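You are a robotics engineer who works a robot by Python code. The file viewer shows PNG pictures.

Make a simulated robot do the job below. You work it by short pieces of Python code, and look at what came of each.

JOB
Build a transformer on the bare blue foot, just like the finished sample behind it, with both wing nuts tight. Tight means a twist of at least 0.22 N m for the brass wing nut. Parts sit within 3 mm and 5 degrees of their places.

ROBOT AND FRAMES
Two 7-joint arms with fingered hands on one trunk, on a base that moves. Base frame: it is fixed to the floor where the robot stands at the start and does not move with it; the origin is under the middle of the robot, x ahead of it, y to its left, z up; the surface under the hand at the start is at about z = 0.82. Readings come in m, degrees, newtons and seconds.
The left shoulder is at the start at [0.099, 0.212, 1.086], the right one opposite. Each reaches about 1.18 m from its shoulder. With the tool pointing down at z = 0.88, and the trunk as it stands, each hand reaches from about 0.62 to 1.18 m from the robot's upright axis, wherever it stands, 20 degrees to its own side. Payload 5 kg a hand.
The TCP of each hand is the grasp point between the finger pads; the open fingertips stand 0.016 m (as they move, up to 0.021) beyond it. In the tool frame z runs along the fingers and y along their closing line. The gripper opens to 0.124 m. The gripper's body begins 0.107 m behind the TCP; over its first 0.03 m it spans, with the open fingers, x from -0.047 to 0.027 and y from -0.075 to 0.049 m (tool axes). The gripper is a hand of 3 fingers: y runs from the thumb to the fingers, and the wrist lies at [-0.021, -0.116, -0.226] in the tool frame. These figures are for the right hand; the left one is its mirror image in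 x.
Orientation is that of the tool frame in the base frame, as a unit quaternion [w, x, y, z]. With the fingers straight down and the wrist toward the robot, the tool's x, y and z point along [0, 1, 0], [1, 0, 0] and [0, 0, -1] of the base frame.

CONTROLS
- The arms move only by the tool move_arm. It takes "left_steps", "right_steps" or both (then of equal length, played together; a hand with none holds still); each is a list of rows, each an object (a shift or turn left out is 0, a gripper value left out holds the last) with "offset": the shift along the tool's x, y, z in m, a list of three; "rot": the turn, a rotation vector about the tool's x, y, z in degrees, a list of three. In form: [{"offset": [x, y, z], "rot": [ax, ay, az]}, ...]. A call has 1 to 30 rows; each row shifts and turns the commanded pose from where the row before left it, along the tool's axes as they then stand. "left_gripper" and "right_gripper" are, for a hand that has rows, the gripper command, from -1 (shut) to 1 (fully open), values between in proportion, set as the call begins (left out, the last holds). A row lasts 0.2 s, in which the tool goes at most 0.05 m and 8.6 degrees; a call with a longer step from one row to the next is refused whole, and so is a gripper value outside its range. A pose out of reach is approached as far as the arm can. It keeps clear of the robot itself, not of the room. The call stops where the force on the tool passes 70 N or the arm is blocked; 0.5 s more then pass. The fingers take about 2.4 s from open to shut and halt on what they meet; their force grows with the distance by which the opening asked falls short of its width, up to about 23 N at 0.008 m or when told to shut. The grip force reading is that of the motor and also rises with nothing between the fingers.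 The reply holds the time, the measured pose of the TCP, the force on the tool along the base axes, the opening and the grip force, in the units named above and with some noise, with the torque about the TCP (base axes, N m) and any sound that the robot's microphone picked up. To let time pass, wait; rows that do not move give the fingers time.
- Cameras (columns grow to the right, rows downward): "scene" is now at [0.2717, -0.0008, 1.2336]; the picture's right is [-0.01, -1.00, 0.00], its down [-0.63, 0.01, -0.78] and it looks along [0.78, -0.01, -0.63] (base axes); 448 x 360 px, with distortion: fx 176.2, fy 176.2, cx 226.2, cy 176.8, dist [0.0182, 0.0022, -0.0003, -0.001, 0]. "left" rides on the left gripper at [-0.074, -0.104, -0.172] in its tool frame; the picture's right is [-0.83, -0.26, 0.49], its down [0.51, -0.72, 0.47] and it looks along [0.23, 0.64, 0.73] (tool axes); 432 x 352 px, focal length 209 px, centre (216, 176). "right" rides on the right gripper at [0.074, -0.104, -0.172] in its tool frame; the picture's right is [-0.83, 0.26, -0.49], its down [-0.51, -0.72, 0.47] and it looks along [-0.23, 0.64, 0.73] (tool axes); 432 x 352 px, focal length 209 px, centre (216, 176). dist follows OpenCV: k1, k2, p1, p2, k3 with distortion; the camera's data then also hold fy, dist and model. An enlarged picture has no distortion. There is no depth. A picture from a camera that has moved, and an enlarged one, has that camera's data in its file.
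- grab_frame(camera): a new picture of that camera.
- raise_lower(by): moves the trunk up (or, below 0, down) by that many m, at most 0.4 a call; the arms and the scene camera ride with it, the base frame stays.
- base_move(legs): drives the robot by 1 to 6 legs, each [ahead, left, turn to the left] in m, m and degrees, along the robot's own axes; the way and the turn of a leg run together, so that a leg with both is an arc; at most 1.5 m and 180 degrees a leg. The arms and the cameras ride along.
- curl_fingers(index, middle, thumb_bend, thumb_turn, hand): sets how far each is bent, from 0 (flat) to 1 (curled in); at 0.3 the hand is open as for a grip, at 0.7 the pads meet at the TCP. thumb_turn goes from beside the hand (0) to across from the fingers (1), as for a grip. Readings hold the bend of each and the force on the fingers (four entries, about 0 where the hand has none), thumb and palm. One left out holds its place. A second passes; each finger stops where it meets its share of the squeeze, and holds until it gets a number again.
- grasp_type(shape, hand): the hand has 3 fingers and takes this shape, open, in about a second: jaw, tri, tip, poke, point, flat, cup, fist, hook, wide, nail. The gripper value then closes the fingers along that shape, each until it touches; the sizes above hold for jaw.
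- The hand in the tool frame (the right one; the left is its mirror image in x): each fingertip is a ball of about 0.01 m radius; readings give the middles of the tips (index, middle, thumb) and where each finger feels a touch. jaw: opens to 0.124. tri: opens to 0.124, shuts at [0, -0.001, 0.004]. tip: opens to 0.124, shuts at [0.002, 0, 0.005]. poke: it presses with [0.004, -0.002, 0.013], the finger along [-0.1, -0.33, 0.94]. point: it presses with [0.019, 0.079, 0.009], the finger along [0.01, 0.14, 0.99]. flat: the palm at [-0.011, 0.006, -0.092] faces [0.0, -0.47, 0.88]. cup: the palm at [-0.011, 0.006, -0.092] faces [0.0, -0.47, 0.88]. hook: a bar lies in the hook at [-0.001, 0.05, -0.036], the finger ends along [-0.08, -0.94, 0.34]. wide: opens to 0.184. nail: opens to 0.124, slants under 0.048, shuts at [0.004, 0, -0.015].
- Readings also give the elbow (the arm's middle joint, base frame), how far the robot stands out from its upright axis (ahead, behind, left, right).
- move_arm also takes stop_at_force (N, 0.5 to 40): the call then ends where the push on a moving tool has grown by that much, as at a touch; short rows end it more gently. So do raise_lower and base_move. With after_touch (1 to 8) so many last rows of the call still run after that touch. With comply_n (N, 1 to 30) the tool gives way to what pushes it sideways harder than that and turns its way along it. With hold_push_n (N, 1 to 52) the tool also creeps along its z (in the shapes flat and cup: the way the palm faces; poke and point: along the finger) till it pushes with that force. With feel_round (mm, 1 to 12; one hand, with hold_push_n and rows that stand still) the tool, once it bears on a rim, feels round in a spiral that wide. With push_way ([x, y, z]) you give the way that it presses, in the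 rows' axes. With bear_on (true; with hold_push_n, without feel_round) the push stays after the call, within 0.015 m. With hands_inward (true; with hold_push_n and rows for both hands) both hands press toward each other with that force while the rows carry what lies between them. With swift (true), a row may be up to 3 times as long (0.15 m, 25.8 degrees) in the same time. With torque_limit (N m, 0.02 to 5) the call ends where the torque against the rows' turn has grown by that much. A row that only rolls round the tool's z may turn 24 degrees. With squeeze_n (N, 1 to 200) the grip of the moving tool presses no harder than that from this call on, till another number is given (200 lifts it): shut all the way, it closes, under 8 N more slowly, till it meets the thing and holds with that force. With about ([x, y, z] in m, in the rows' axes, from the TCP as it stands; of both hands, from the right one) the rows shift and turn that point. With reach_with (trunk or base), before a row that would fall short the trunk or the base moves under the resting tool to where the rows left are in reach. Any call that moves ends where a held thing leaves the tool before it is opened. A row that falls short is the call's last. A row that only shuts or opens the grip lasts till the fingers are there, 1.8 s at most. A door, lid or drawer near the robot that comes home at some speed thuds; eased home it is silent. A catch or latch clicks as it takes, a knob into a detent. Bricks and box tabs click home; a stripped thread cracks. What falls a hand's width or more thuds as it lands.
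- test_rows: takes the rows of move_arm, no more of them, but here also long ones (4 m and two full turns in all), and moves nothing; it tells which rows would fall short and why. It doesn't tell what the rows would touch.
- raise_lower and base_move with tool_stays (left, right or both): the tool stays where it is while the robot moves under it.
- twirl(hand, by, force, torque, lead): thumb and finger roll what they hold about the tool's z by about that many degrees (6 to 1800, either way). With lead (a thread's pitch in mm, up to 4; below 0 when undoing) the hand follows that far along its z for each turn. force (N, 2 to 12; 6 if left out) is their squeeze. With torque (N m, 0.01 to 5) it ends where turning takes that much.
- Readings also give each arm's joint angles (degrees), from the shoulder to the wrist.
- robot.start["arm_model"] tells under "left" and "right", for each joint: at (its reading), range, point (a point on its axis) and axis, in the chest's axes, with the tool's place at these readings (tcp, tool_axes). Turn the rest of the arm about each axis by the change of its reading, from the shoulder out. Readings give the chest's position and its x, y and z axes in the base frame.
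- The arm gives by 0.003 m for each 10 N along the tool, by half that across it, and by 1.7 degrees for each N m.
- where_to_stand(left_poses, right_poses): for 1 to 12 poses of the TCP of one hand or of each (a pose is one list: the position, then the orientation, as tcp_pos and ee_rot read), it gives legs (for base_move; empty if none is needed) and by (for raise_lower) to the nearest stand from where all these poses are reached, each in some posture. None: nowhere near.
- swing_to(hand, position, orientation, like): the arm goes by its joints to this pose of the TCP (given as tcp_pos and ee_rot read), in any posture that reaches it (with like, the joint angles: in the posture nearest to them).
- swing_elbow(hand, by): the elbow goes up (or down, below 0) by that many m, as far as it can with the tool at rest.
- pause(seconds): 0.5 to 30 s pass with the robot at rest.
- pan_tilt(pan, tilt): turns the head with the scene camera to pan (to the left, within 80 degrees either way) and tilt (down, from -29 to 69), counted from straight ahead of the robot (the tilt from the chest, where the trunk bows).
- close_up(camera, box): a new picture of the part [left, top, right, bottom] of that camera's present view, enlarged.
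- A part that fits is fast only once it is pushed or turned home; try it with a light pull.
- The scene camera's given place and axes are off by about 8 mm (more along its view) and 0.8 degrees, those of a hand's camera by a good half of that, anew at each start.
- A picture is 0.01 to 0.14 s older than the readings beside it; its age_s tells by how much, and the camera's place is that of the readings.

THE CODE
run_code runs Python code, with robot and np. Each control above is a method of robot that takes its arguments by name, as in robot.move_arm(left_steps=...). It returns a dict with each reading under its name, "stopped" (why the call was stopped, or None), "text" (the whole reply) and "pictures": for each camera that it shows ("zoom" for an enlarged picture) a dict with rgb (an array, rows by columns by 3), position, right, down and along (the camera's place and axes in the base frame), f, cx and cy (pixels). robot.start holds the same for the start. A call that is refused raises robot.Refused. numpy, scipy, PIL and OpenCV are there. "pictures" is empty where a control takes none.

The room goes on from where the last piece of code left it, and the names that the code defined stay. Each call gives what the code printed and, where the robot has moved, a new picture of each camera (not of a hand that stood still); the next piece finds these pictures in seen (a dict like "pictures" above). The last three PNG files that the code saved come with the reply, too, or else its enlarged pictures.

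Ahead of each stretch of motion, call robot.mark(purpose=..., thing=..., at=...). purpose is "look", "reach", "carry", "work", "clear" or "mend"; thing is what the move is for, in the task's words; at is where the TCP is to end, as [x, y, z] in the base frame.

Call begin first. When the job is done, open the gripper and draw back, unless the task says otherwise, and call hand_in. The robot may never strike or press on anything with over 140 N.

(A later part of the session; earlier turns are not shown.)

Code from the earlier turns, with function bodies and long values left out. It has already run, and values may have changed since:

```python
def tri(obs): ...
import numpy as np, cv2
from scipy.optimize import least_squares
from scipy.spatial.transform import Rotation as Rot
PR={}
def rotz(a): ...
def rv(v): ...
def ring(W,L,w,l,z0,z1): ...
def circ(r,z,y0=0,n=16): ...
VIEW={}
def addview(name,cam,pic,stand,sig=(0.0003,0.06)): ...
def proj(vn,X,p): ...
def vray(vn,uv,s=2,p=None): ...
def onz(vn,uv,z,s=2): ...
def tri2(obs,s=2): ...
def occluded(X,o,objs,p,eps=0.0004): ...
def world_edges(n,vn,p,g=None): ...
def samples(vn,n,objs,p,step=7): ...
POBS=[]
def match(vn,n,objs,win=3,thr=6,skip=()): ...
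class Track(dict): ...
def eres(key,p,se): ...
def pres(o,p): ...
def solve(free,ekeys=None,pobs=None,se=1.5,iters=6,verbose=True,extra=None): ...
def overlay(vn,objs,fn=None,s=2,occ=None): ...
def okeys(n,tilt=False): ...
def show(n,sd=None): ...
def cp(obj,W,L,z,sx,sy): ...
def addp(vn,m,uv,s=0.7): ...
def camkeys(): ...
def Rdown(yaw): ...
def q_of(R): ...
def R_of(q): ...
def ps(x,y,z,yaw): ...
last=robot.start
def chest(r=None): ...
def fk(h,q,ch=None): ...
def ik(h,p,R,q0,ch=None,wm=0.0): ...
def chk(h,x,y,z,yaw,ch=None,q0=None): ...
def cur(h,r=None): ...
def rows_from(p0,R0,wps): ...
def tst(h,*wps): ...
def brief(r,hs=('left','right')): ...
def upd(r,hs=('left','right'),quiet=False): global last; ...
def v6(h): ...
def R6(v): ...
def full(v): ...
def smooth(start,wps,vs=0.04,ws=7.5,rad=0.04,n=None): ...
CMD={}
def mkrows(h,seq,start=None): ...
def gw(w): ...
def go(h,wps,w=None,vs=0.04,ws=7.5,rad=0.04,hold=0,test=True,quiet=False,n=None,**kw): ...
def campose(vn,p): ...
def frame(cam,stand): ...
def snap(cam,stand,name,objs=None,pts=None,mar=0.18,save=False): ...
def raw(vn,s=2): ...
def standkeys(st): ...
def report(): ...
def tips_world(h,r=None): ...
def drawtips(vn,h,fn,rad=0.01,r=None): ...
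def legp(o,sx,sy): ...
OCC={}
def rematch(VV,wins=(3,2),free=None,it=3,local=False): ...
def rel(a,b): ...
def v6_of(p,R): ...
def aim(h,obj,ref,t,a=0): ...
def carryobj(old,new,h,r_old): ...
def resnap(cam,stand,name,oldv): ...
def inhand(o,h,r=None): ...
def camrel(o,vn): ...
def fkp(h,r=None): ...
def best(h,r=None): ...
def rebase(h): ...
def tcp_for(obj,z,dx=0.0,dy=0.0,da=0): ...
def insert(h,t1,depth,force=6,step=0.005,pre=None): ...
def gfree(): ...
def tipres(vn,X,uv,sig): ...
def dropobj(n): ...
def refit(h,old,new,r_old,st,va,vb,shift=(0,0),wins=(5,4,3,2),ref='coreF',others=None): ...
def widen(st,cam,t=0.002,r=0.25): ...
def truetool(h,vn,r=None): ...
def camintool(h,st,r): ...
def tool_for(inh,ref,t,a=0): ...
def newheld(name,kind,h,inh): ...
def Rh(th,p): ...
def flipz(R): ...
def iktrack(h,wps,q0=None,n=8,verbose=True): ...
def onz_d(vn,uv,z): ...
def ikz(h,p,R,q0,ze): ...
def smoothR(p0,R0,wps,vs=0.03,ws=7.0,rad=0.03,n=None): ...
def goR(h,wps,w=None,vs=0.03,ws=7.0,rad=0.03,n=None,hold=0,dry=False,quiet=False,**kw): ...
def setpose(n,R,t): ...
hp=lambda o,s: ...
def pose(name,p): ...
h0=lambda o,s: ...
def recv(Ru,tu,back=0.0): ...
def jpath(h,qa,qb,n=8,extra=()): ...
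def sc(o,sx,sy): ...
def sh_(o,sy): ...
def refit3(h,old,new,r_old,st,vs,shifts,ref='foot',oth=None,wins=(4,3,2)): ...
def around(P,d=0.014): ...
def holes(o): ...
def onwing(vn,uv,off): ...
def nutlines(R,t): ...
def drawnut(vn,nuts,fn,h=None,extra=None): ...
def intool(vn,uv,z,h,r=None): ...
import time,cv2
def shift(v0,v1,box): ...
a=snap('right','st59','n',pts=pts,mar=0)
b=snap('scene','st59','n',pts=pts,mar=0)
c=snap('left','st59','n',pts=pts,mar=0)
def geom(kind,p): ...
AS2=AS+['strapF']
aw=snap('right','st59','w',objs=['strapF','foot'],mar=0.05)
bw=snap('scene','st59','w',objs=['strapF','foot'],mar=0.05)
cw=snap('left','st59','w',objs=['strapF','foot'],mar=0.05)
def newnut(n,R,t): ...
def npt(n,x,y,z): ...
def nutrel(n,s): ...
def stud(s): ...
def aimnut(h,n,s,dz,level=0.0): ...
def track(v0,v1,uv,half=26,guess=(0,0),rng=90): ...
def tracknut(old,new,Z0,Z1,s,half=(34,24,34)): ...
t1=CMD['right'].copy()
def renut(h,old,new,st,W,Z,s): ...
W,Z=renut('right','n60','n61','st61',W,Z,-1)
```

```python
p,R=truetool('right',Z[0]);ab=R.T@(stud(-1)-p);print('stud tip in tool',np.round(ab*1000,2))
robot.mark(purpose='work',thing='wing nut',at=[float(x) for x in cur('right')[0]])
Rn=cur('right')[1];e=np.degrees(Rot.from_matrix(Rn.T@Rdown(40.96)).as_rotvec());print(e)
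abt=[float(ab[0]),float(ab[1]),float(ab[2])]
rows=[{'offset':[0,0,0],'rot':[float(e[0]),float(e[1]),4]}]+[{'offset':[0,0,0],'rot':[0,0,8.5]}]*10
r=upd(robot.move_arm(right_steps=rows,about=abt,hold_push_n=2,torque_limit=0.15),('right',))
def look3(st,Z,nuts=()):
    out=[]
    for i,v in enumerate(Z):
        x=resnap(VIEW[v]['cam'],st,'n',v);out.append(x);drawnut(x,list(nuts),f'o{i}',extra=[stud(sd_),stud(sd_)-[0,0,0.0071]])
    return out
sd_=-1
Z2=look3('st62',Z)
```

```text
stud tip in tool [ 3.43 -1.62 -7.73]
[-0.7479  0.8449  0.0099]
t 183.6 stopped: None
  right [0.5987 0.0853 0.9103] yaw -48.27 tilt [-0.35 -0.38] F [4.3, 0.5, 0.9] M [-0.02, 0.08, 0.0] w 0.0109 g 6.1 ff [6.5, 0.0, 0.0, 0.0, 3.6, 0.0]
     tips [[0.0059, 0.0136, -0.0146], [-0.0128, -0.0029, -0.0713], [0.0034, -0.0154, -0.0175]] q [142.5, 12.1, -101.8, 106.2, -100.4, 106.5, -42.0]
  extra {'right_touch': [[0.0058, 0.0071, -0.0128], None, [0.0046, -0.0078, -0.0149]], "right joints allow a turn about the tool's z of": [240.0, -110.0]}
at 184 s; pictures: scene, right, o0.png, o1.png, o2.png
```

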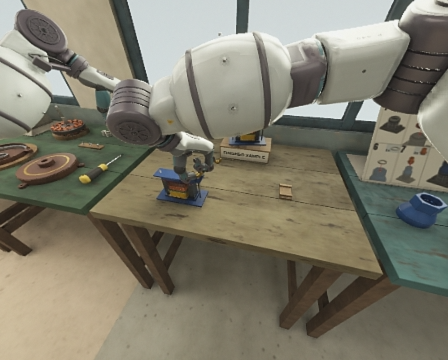

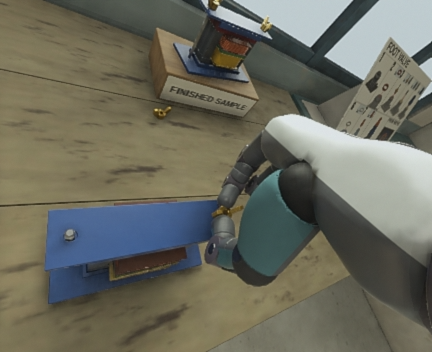

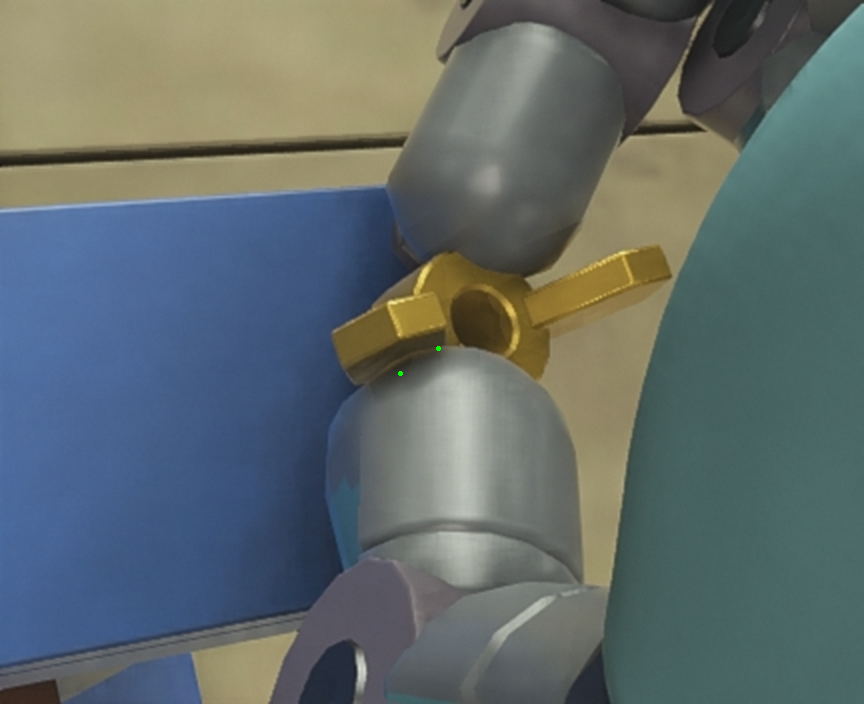

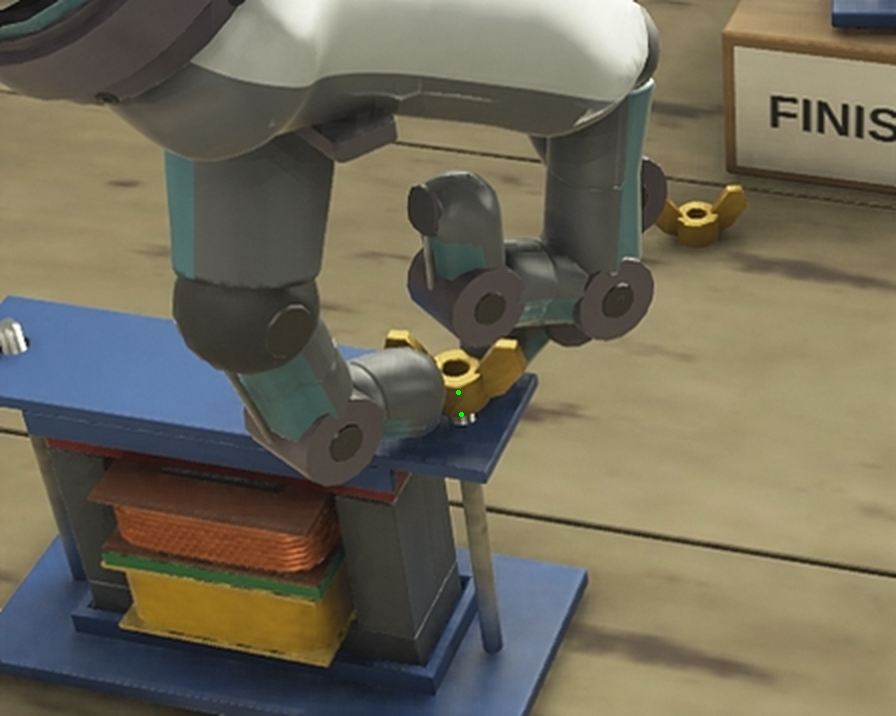

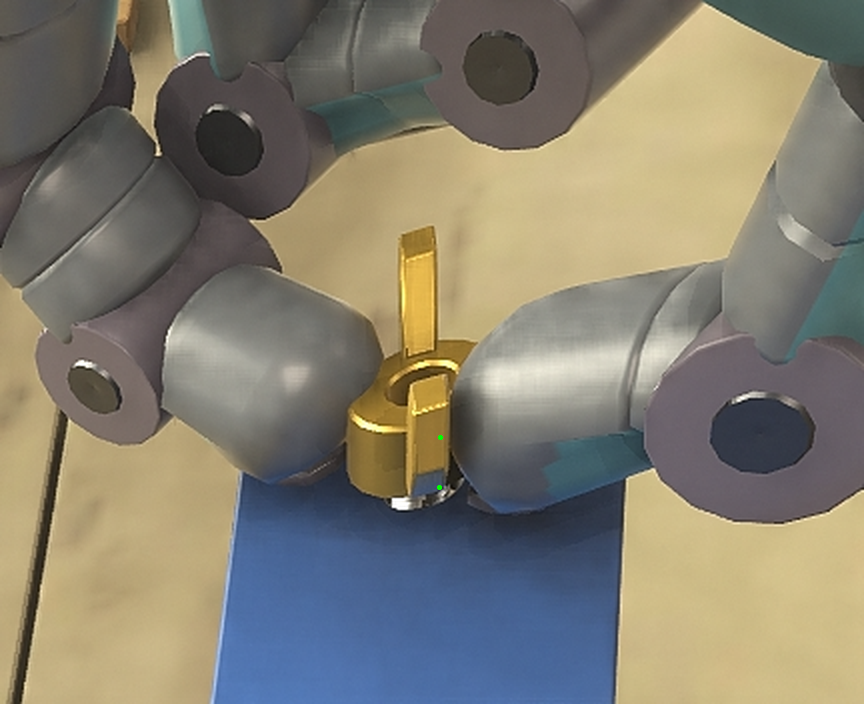

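```python
def fitnut(n,st,Z,pts,s,yaw,W,cams=('scene','left'),z0=-0.001):
    W2=[]
    for v in W:
        if VIEW[v]['cam'] in cams:
            x=resnap(VIEW[v]['cam'],st,'w',v);OCC[x]=OCC[v];W2.append(x);widen(st,VIEW[v]['cam'])if VIEW[v]['cam']!='scene' else None
    rematch({v:AS2 for v in W2},(12,10,8,6,4,3,2),free=[k for k in standkeys(st) if k.split('.')[1] in cams],local=True)
    newnut(n,rotz(yaw),stud(s)+[0,0,z0]);POBS[:]=[o for o in POBS if o[1]!=n]
    for v,L in pts.items():
        for P,uv in L: addp(v,npt(n,*P),uv,1.0)
    solve(okeys(n,True),ekeys=[],pobs=[o for o in POBS if o[1]==n],iters=6);nutrel(n,s)
    for i,v in enumerate(Z): drawnut(v,[pose(n,PR)],f'o{i}',extra=[stud(s),stud(s)-[0,0,0.0071]])
    return W2
WA,WB,HB=(13.4,0,17.2),(-13.4,0,17.2),(0,0,8.5)
W2=fitnut('n62','st62',Z2,{Z2[2]:[(WA,(418,238)),(WB,(428,394)),(HB,(424,385))],Z2[1]:[(WB,(397,333)),(WA,(507,343)),(HB,(456,368))]},-1,-110,W)
print(last['text'])
```

```text
edge med px 2.6230738133995057 n 1054
edge med px 0.6483144951705244 n 1023
edge med px 0.49677382650001006 n 1017
edge med px 0.4146655098352501 n 1010
edge med px 0.33291272794358223 n 980
edge med px 0.3068585570568149 n 970
edge med px 0.2949373931714395 n 960
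pt rms 0.9350916484466876
n62 base - stud tip (mm, base axes) [-0.45 -0.19 -0.43] tilt [1.2 0.8] yaw -98.5
t: 183.6
left_tcp_pos: [0.7768, 0.3303, 1.0012]
left_ee_rot: [0.0, 0.976, 0.22, 0.003]
left_contact_force: [-0.1, 0.7, -0.3]
left_moment: [0.02, -0.01, -0.02]
left_width: 0.0632
left_gripper_force: 0.1
left_shape: jaw
left_bend: [0.49, 0.49, 0.49, 1.0]
left_finger forces: [0.0, 0.1, 0.0, 0.0, 0.1, 0.0]
left_fingertips: [[-0.0086, 0.0423, 0.0043], [0.0167, 0.0425, 0.0054], [-0.0003, -0.0438, 0.0037]]
left_joint angles: [108.0, 44.3, -39.6, 75.3, 90.6, -93.6, -38.7]
left_elbow: [0.3706, 0.5314, 1.0076]
right_tcp_pos: [0.5987, 0.0853, 0.9103]
right_ee_rot: [0.002, 0.934, 0.356, -0.004]
right_contact_force: [4.3, 0.5, 0.9]
right_moment: [-0.02, 0.08, 0.0]
right_width: 0.0109
right_gripper_force: 6.1
right_shape: nail
right_bend: [0.74, 1.0, 0.5, 1.0]
right_finger forces: [6.5, 0.0, 0.0, 0.0, 3.6, 0.0]
right_fingertips: [[0.0059, 0.0136, -0.0146], [-0.0128, -0.0029, -0.0713], [0.0034, -0.0154, -0.0175]]
right_touch: [[0.0058, 0.0071, -0.0128], -, [0.0046, -0.0078, -0.0149]]
right_joint angles: [142.5, 12.1, -101.8, 106.2, -100.4, 106.5, -42.0]
right_elbow: [0.48, -0.2765, 1.2227]
right joints allow a turn about the tool's z of: [240.0, -110.0]
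trunk travel left (down, up): [-0.281, 0.282]
robot x, y, heading: [-0.074, 0.0002, 0.1]
stands out: [0.916, 0.296, 0.623, 0.348]
chest position: [0.0054, 0.0004, 1.1047]
chest axes: [[0.8101, 0.0012, -0.5864], [-0.0018, 1.0, -0.0004], [0.5864, 0.0013, 0.8101]]
head pan, tilt: [-0.5, 38.9]
at 184 s; pictures: o0.png, o1.png, o2.png
```

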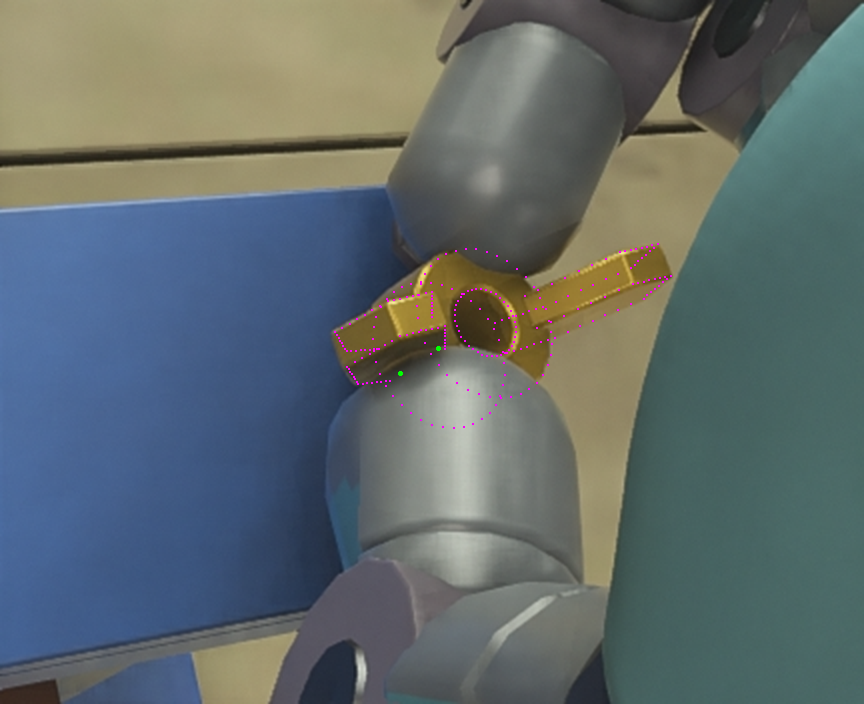

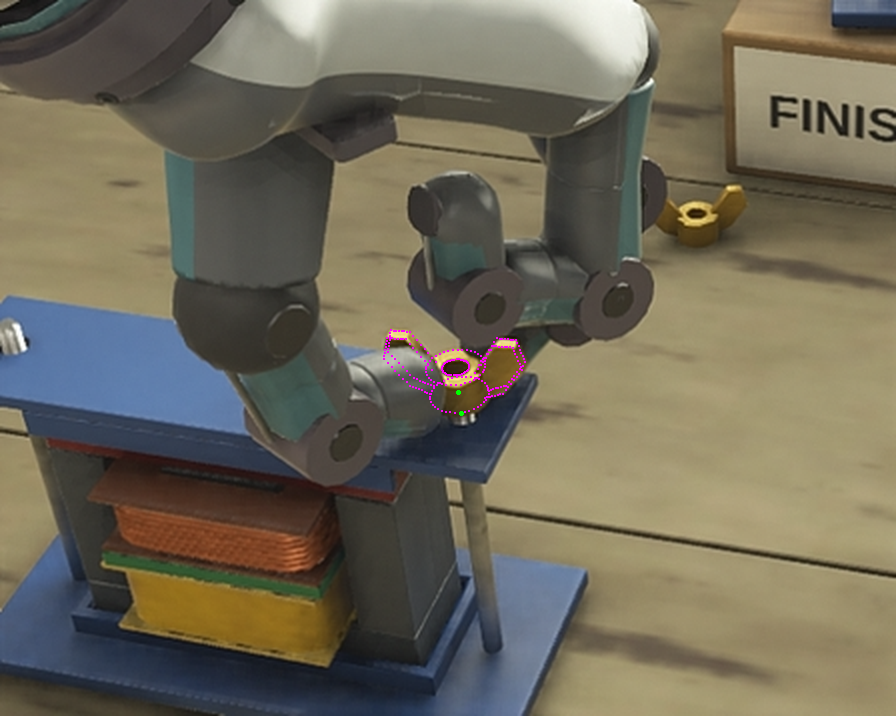

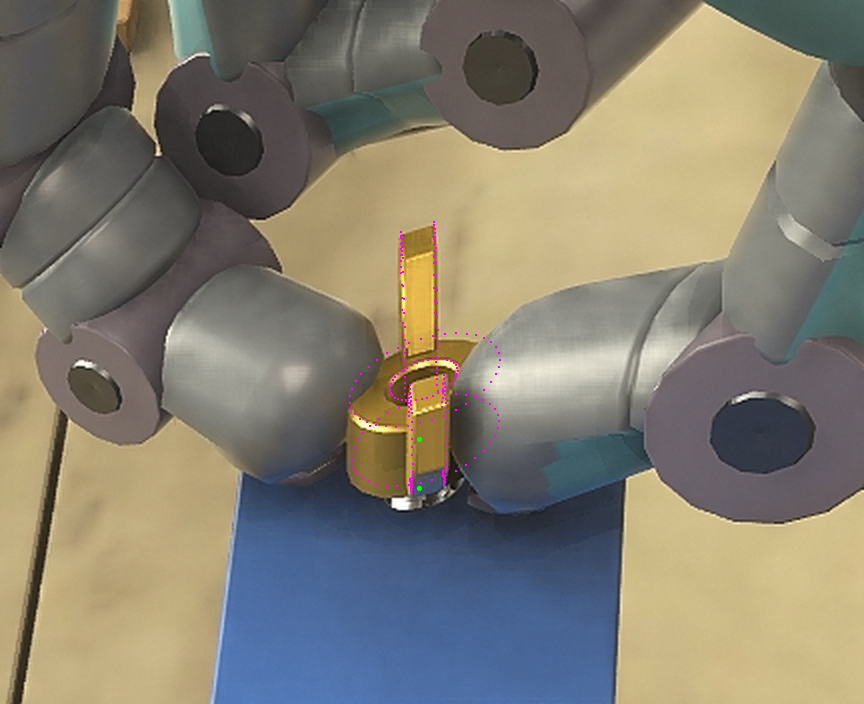

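```python
Rn=cur('right')[1];d=Rn.T@np.array([0.0011,0.0001,0])
rows=[{'offset':[float(d[0]),float(d[1]),0],'rot':[0,0,6]}]+[{'offset':[0,0,0.00004],'rot':[0,0,14]}]*11+[{'offset':[0,0,0],'rot':[0,0,8]}]
t=robot.test_rows(right_steps=rows)['text'];print(t[:200])
r=upd(robot.move_arm(right_steps=rows,about=[0.0046,-0.0009,-0.007],torque_limit=0.15),('right',))
Z3=look3('st63',Z2)
```

```text
every row is in reach
right fingertips at the last pose, as now bent (base frame): [[0.584, 0.087, 0.925], [0.609, 0.093, 0.981], [0.61, 0.072, 0.927]]
t 186.6 stopped: None
  right [0.6035 0.0918 0.9104] yaw 143.64 tilt [-0.15 -0.72] F [0.8, -0.8, 0.3] M [0.03, 0.04, 0.0] w 0.008 g 6.2 ff [5.9, 0.0, 0.0, 0.0, 6.0, 0.1]
     tips [[0.0069, 0.0128, -0.0141], [-0.0129, -0.0018, -0.071], [0.0041, -0.0171, -0.0155]] q [145.4, 16.5, -113.8, 83.4, -30.5, 74.9, 86.7]
  extra {'right_touch': [[0.0023, 0.0071, -0.0116], None, [0.0049, -0.0096, -0.015]], "right joints allow a turn about the tool's z of": [70.0, -280.0]}
at 187 s; pictures: scene, right, o0.png, o1.png, o2.png
```

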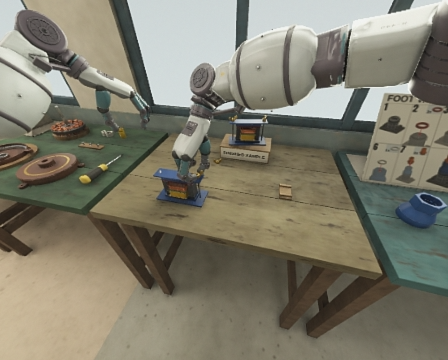

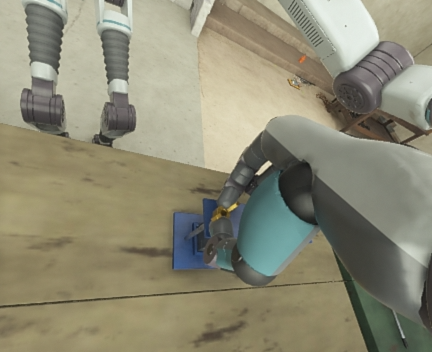

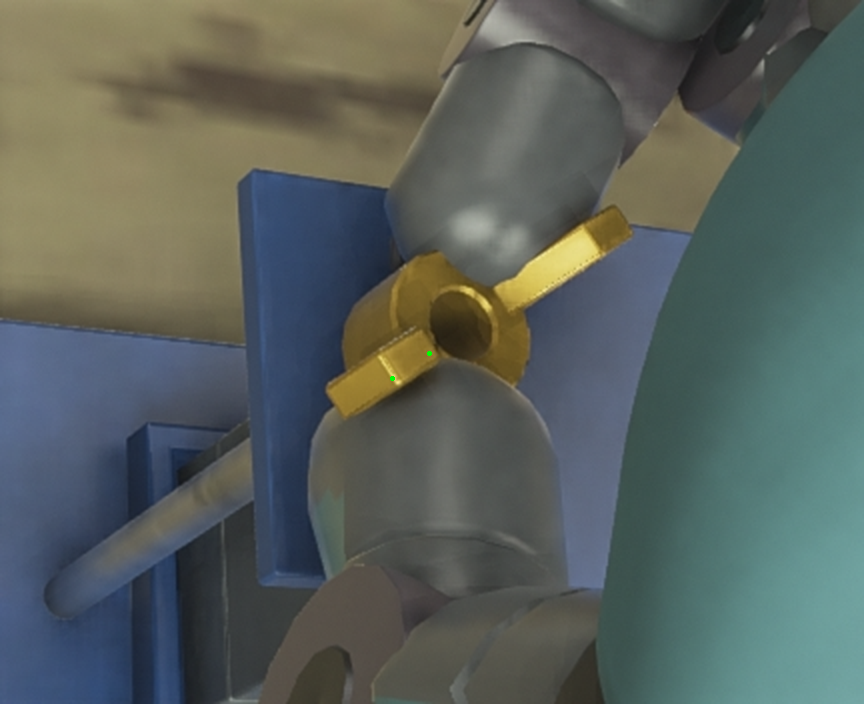

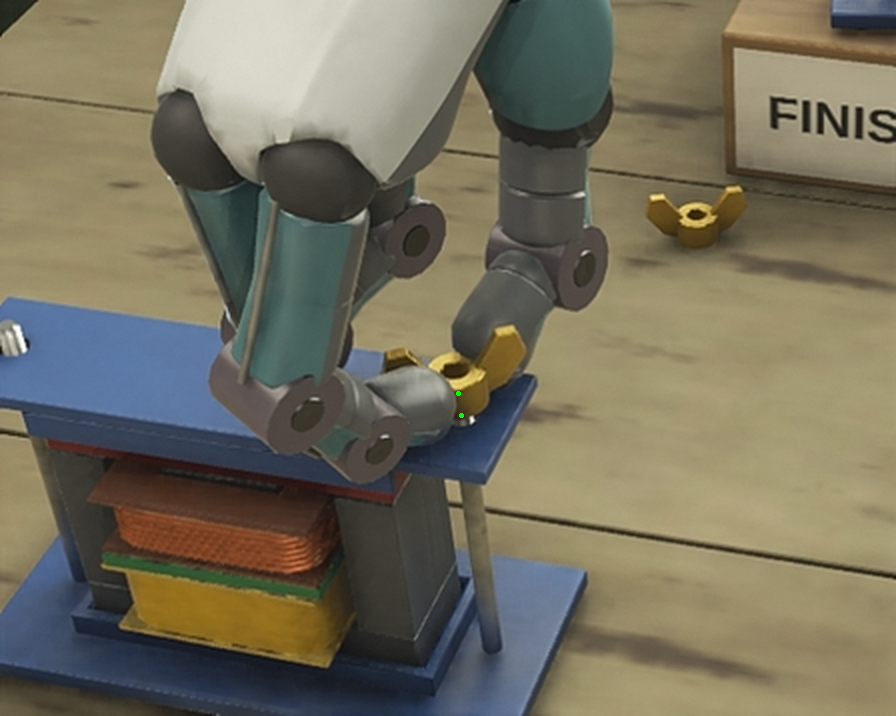

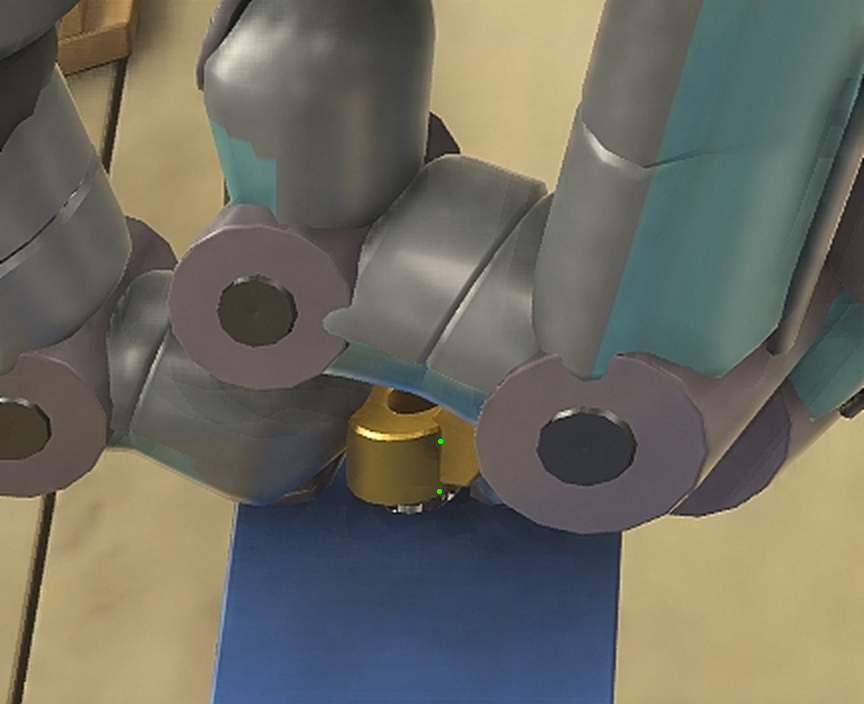

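```python
c=v6('right');c[:3]=best('right');c[3]-=360 if c[3]>90 else 0;CMD['right']=c.copy();print(c)
S=stud(-1)
robot.mark(purpose='reach',thing='wing nut',at=[0.575,0.105,0.94])
seq=[c,c]+[c+np.r_[0,0,dz,0,0,0] for dz in (0.006,0.02,0.035)]
for s_ in seq[2:]: s_[4:]=0
r=upd(robot.move_arm(right_steps=mkrows('right',seq),right_gripper=gw(0.034),squeeze_n=200),('right',));CMD['right']=seq[-1].copy()
c=CMD['right'];tg=np.r_[S[:2]-Rdown(-20)[:2,1]*0.030,0.957,-20,0,0]
ss=np.array([0.05,0.14,0.25,0.36,0.47,0.58,0.69,0.80,0.90,0.97,1.0])
seq=[c+(tg-c)*s_ for s_ in ss];rows=mkrows('right',seq)
print(np.round(rows[3]['rot'],3),robot.test_rows(right_steps=rows)['text'][:200])
r=upd(robot.move_arm(right_steps=rows,right_gripper=gw(0.075)),('right',));CMD['right']=seq[-1].copy()
Z4=look3('st64',Z3)
```

```text
[   0.6035    0.0906    0.9102 -216.3554   -0.7185    0.1506]
t 189.2 stopped: None
  right [0.6029 0.0912 0.9467] yaw 143.75 tilt [-0.26  0.25] F [-0.2, 0.4, 0.2] M [-0.02, -0.01, 0.02] w 0.0332 g 0.1 ff [0.1, 0.0, 0.0, 0.0, 0.0, 0.0]
     tips [[0.0039, 0.027, -0.0135], [-0.0126, -0.0049, -0.0572], [0.0024, -0.0282, -0.0166]] q [147.1, 17.0, -112.0, 83.0, -29.3, 76.8, 87.3]
  extra {"right joints allow a turn about the tool's z of": [70.0, -280.0]}
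[  0.      0.    -21.599] every row is in reach
right fingertips at the last pose, as now bent (base frame): [[0.6, 0.093, 0.971], [0.565, 0.087, 1.014], [0.548, 0.11, 0.973]]
Traceback (most recent call last):
  File "code132", line 11, in <module>
    r=upd(robot.move_arm(right_steps=rows,right_gripper=gw(0.075)),('right',));CMD['right']=seq[-1].copy()
          ~~~~~~~~~~~~~~^^^^^^^^^^^^^^^^^^^^^^^^^^^^^^^^^^^^^^^^^^
Refused: row 2 steps farther than a row can; nothing moved
at 189 s; pictures: scene, right
```

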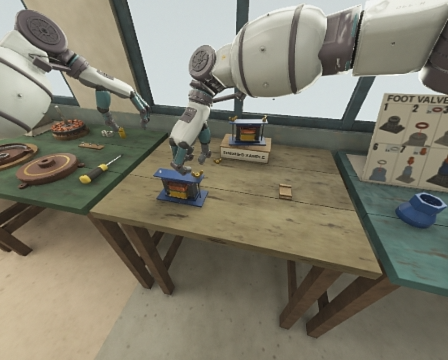

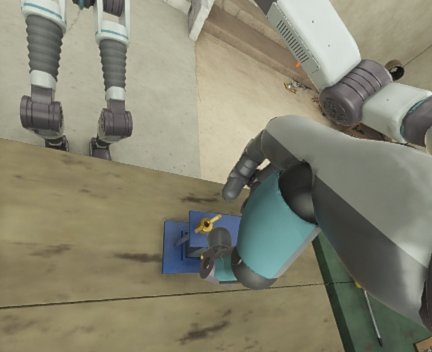

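```python
pts=around(stud(-1)+[0,0,0.006],0.018)
Z4=[snap(k,'st64','n',pts=pts,mar=0) for k in ('right','scene','left')]
W4=[snap(k,'st64','w',objs=['strapF','foot'],mar=0.05) for k in ('right','scene','left')]
for v in W4: OCC[v]=AS2
widen('st64','left');widen('st64','right')
VIEW[W4[1]]['masks']=[];
rematch({v:AS2 for v in W4[1:]},(12,10,8,6,4,3,2),free=[k for k in standkeys('st64') if 'right' not in k],local=True)
for i,v in enumerate(Z4): drawnut(v,[(rotz(-255),stud(-1)-[0,0,0.001])],f'o{i}')
```

```text
edge med px 2.6578296907668695 n 1090
edge med px 0.6647767029697861 n 1065
edge med px 0.5315321542462388 n 1056
edge med px 0.4283212819083322 n 1053
edge med px 0.31753934651671795 n 1022
edge med px 0.29774244364741675 n 1007
edge med px 0.2836712979007352 n 999
at 189 s; pictures: o0.png, o1.png, o2.png
```

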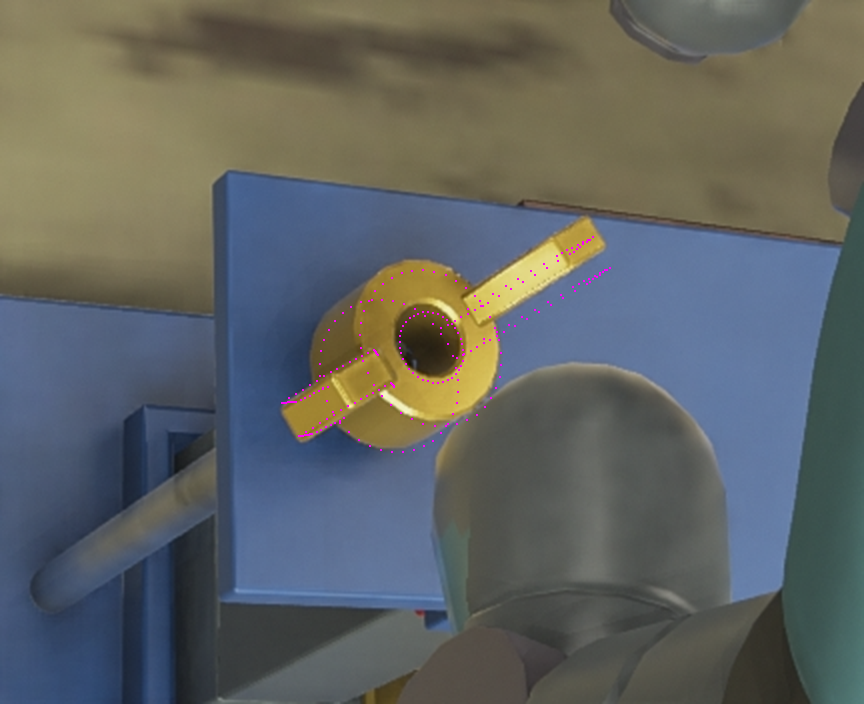

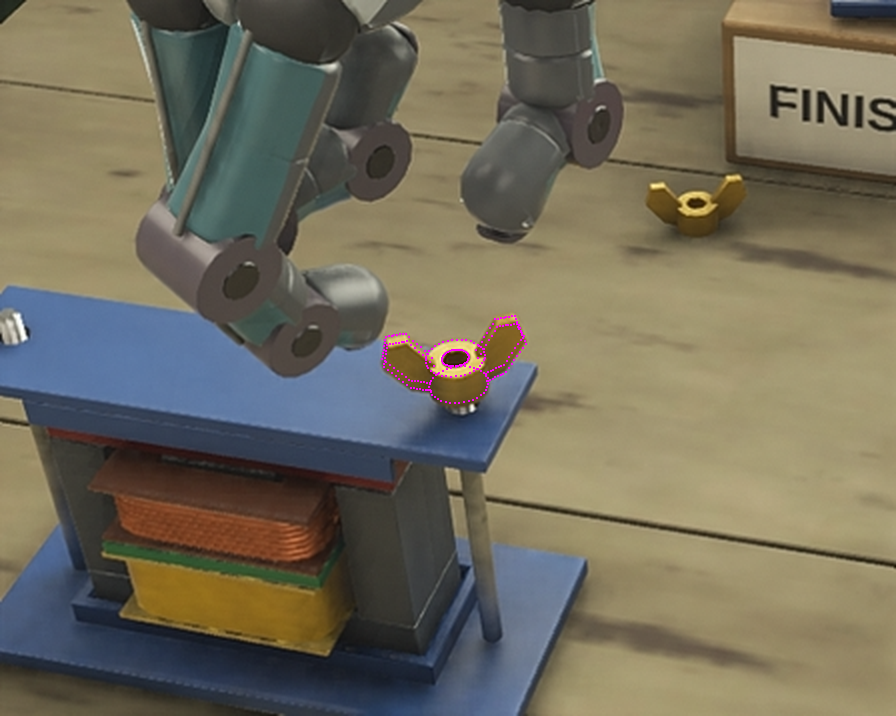

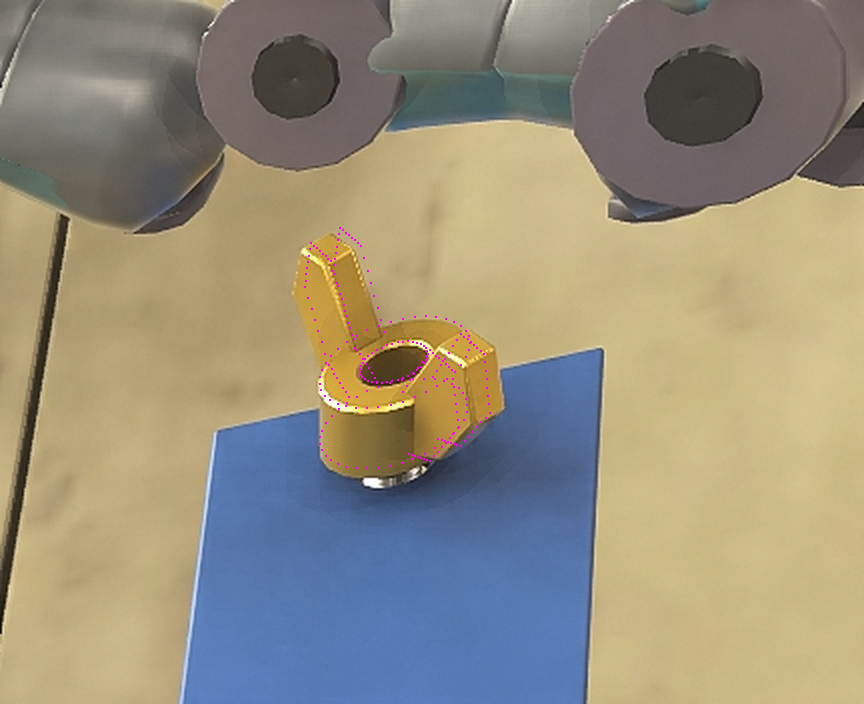

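```python
def coax(n,pts,s,yaw,z0=-0.001):
    S=stud(s)
    def f(x):
        R=rotz(x[1]);return np.concatenate([proj(v,S+[0,0,x[0]/1000]+R@np.array(P)/1000,PR)[0]*2-uv for v,L in pts.items() for P,uv in L])
    o=least_squares(f,[z0*1000,yaw]);print(n,'z %.2f yaw %.1f'%tuple(o.x),'res',np.round(o.fun,1));newnut(n,rotz(o.x[1]),S+[0,0,o.x[0]/1000]);return o.x
coax('n64',{Z4[2]:[(WB,(326,249)),(WA,(467,348)),(HB,(395,364))],Z4[1]:[(WA,(397,338)),(WB,(506,319)),(HB,(456,359))]},-1,-251)
r=upd(robot.move_arm(right_steps=rows,right_gripper=gw(0.075),swift=True),('right',));CMD['right']=seq[-1].copy()
print(np.round((tips_world('right')-stud(-1))*1000,1))
Z5=look3('st65',Z4)
```

```text
n64 z -1.06 yaw -250.8 res [ 1.   0.8 -0.9 -0.8 -1.4 -1.4  0.2  3.6 -0.8  0.3 -0.7 -0.8]
t 191.8 stopped: None
  right [0.5735 0.0974 0.9573] yaw -19.95 tilt [-0.04  0.25] F [-1.3, 0.2, -0.6] M [0.03, 0.01, -0.01] w 0.076 g 0.0 ff [0.0, 0.0, 0.1, 0.0, 0.1, 0.0]
     tips [[-0.0001, 0.0472, 0.0056], [-0.0126, -0.0049, -0.0572], [0.0014, -0.0491, 0.004]] q [152.1, 16.5, -104.2, 115.3, -103.1, 90.3, -62.5]
  extra {"right joints allow a turn about the tool's z of": [260.0, -90.0]}
[[ 16.6  -6.   33.3]
 [-36.6  -0.3  96.2]
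 [-73.5  28.3  35.1]]
at 192 s; pictures: scene, right, o0.png, o1.png, o2.png
```

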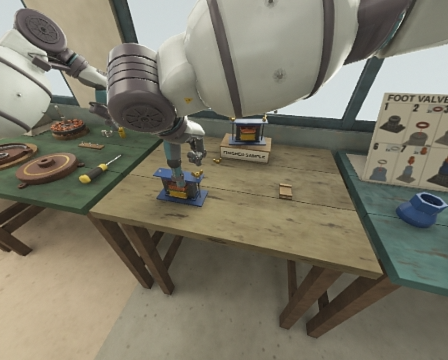

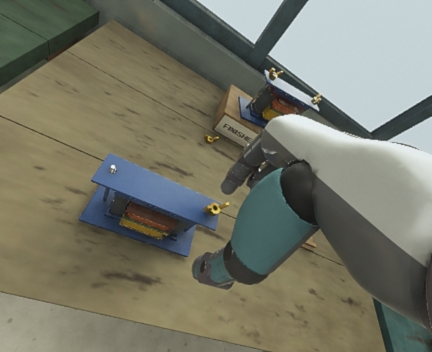

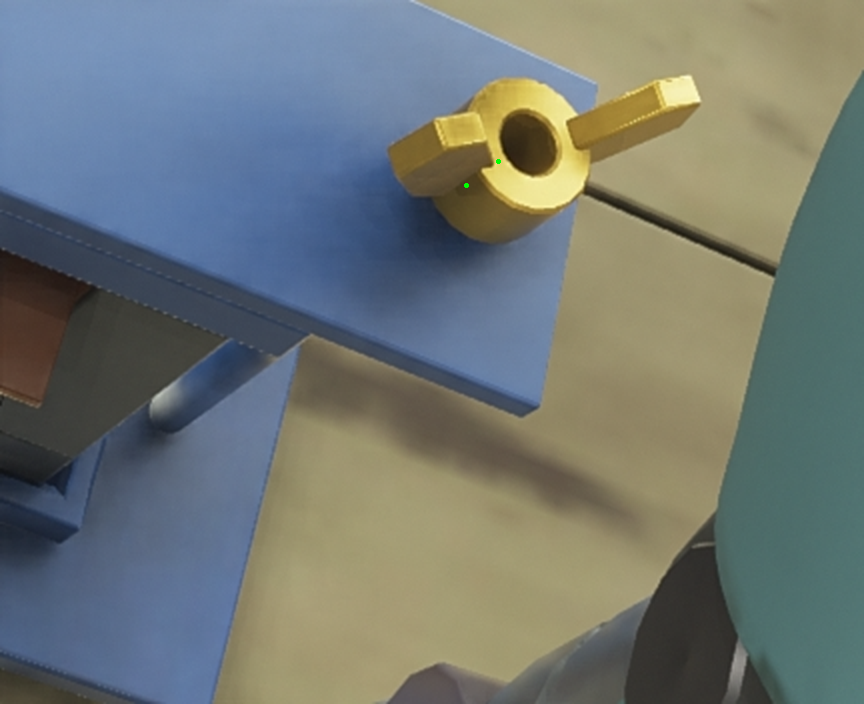

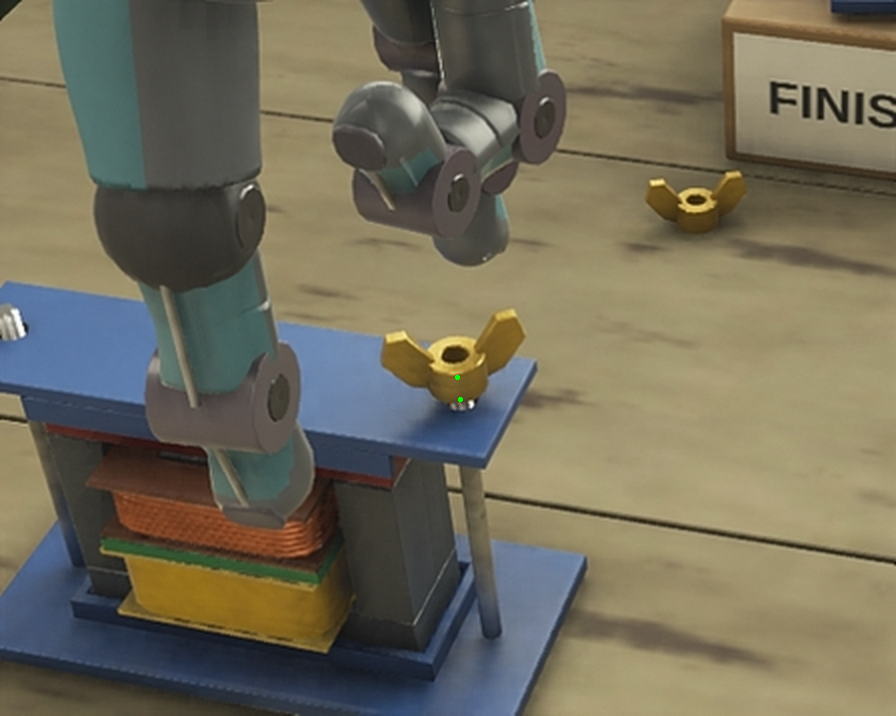

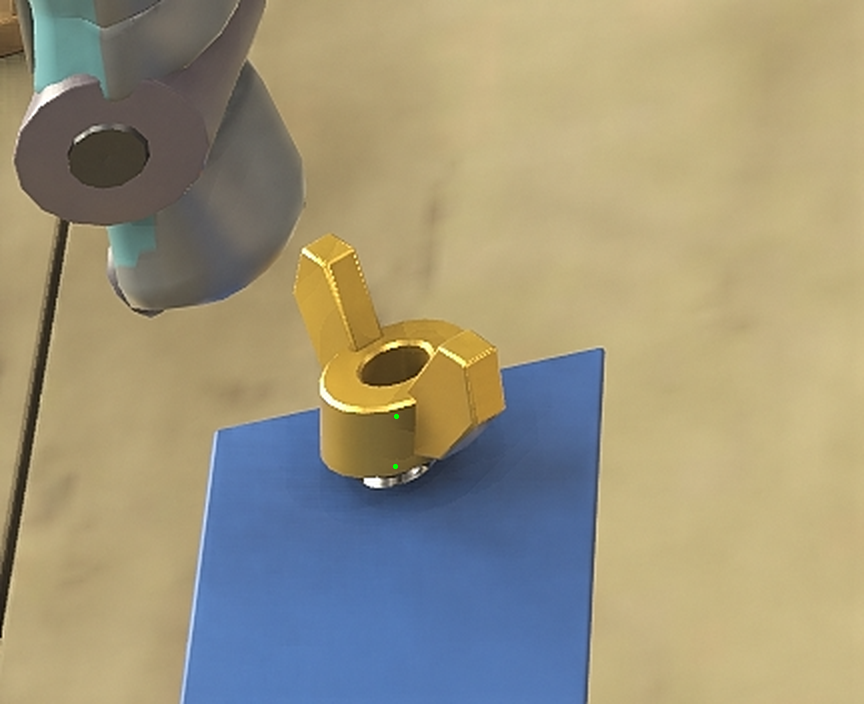

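```python
def handfit(h,st,mask=None):
    w=snap(h,st,'w',objs=['strapF','foot'],mar=0.05);OCC[w]=AS2;widen(st,h)
    if mask: VIEW[w]['masks']=mask
    rematch({w:AS2},(12,10,8,6,4,3,2),free=[k for k in standkeys(st) if k.split('.')[1]==h],local=True)
    p,R=truetool(h,w);print('true - cmd',np.round((p-CMD[h][:3])*1000,1),'true - read',np.round((p-cur(h)[0])*1000,1));return w,p,R
w,p,R=handfit('right','st65');overlay(w,AS2,'o0')
z=snap('right','st65','t',pts=around(tips_world('right')[0],0.02),mar=0);drawnut(z,[pose('n64',PR)],'o1','right')
drawnut(Z5[2],[pose('n64',PR)],'o2','right')
```

```text
edge med px 0.9697439708857725 n 588
edge med px 0.6196500252699121 n 589
edge med px 0.5110323276954971 n 588
edge med px 0.4682079913622953 n 586
edge med px 0.37953508913238254 n 579
edge med px 0.3213144173756354 n 564
edge med px 0.31323085519699045 n 558
true - cmd [ 1.4 -0.5 -0.5] true - read [ 0.9 -0.4 -0.8]
at 192 s; pictures: o0.png, o1.png, o2.png
```

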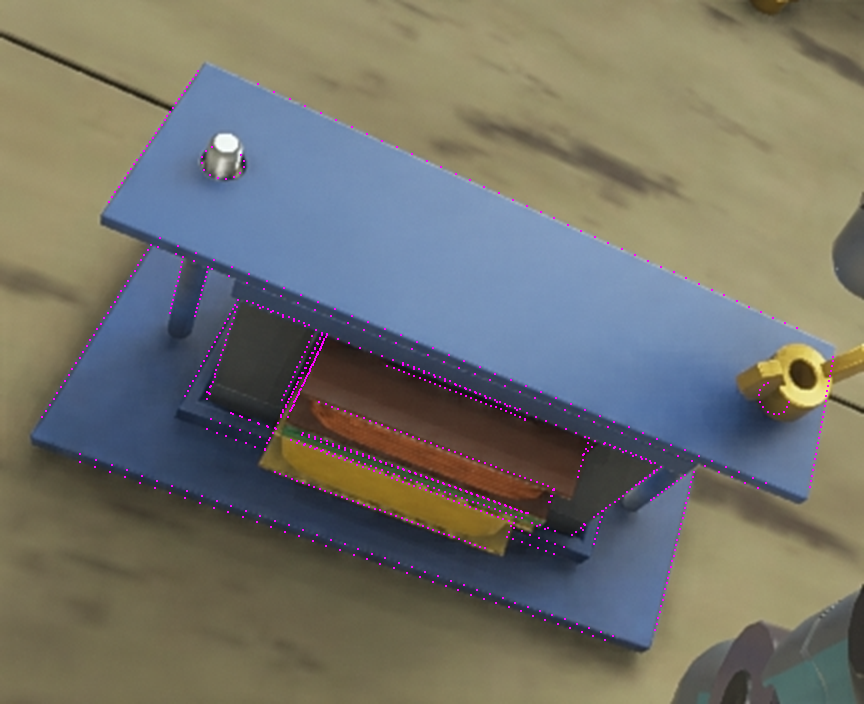

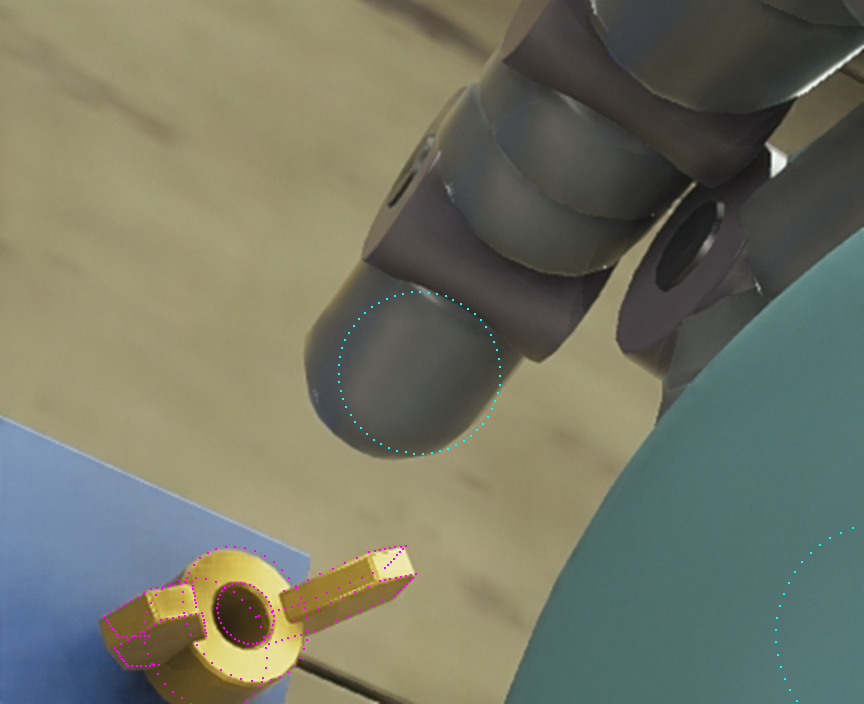

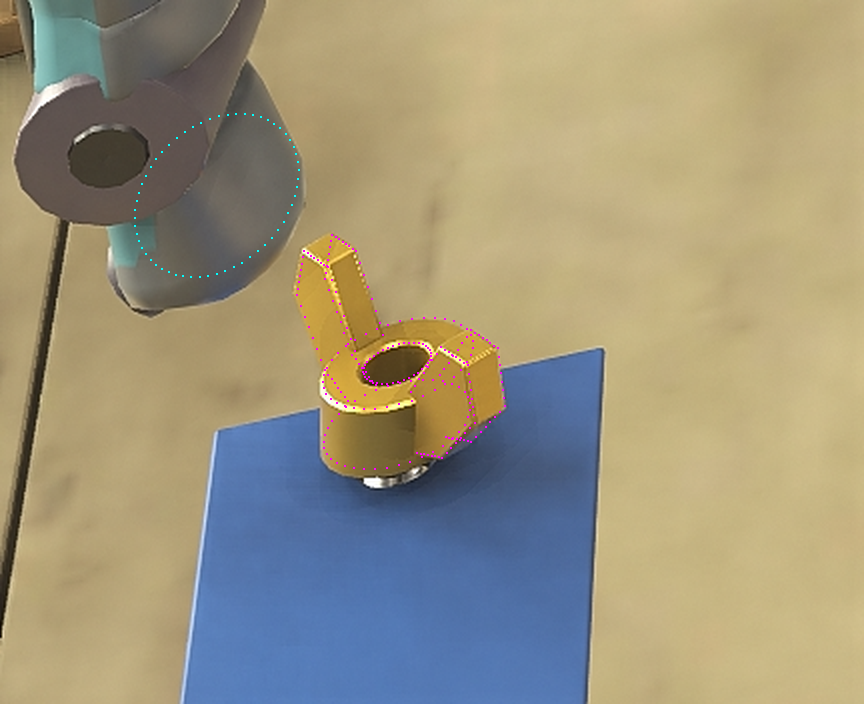

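```python
TIP={'right':np.array([0.001,0.0475,0.0068])};OFF={'right':np.array([0.001,-0.0004,-0.0003])}
def stirpose(h,s,ang,zc,yaw,rho=0.0192):
    P=stud(s)+[rho*np.cos(np.radians(ang)),rho*np.sin(np.radians(ang)),zc]-Rdown(yaw)@TIP[h]-OFF[h]
    return np.r_[P,yaw,0,0]
robot.mark(purpose='work',thing='wing nut',at=[float(x) for x in stirpose('right',-1,-400,0.012,-20)[:3]])
seq=[stirpose('right',-1,-10,0.024,-20),stirpose('right',-1,-8,0.015,-20)]+[stirpose('right',-1,-20-24*k,0.0125-0.001*k/15,-20) for k in range(17)]
ang=-20-24*16
r=upd(robot.move_arm(right_steps=mkrows('right',seq),stop_at_force=12),('right',));CMD['right']=seq[-1].copy()
print(np.round((tips_world('right')-stud(-1))*1000,1))
Z6=look3('st66',Z5)
```

```text
t 198.3 stopped: None
  right [0.5697 0.0905 0.9352] yaw -19.79 tilt [0.15 0.39] F [1.2, 1.9, -0.2] M [0.0, -0.05, 0.11] w 0.0777 g 0.0 ff [2.2, 0.0, 0.0, 0.0, 0.1, 0.0]
     tips [[-0.0003, 0.0488, 0.0049], [-0.0126, -0.0049, -0.0572], [-0.0004, -0.048, 0.0043]] q [150.6, 17.3, -105.1, 117.3, -105.2, 90.1, -60.8]
  extra {'right_touch': [[-0.0056, 0.0419, 0.0045], None, None], "right joints allow a turn about the tool's z of": [260.0, -90.0]}
[[ 14.3 -13.5  12. ]
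 [-40.6  -7.3  74. ]
 [-76.9  19.2  12.6]]
at 199 s; pictures: scene, right, o0.png, o1.png, o2.png
```

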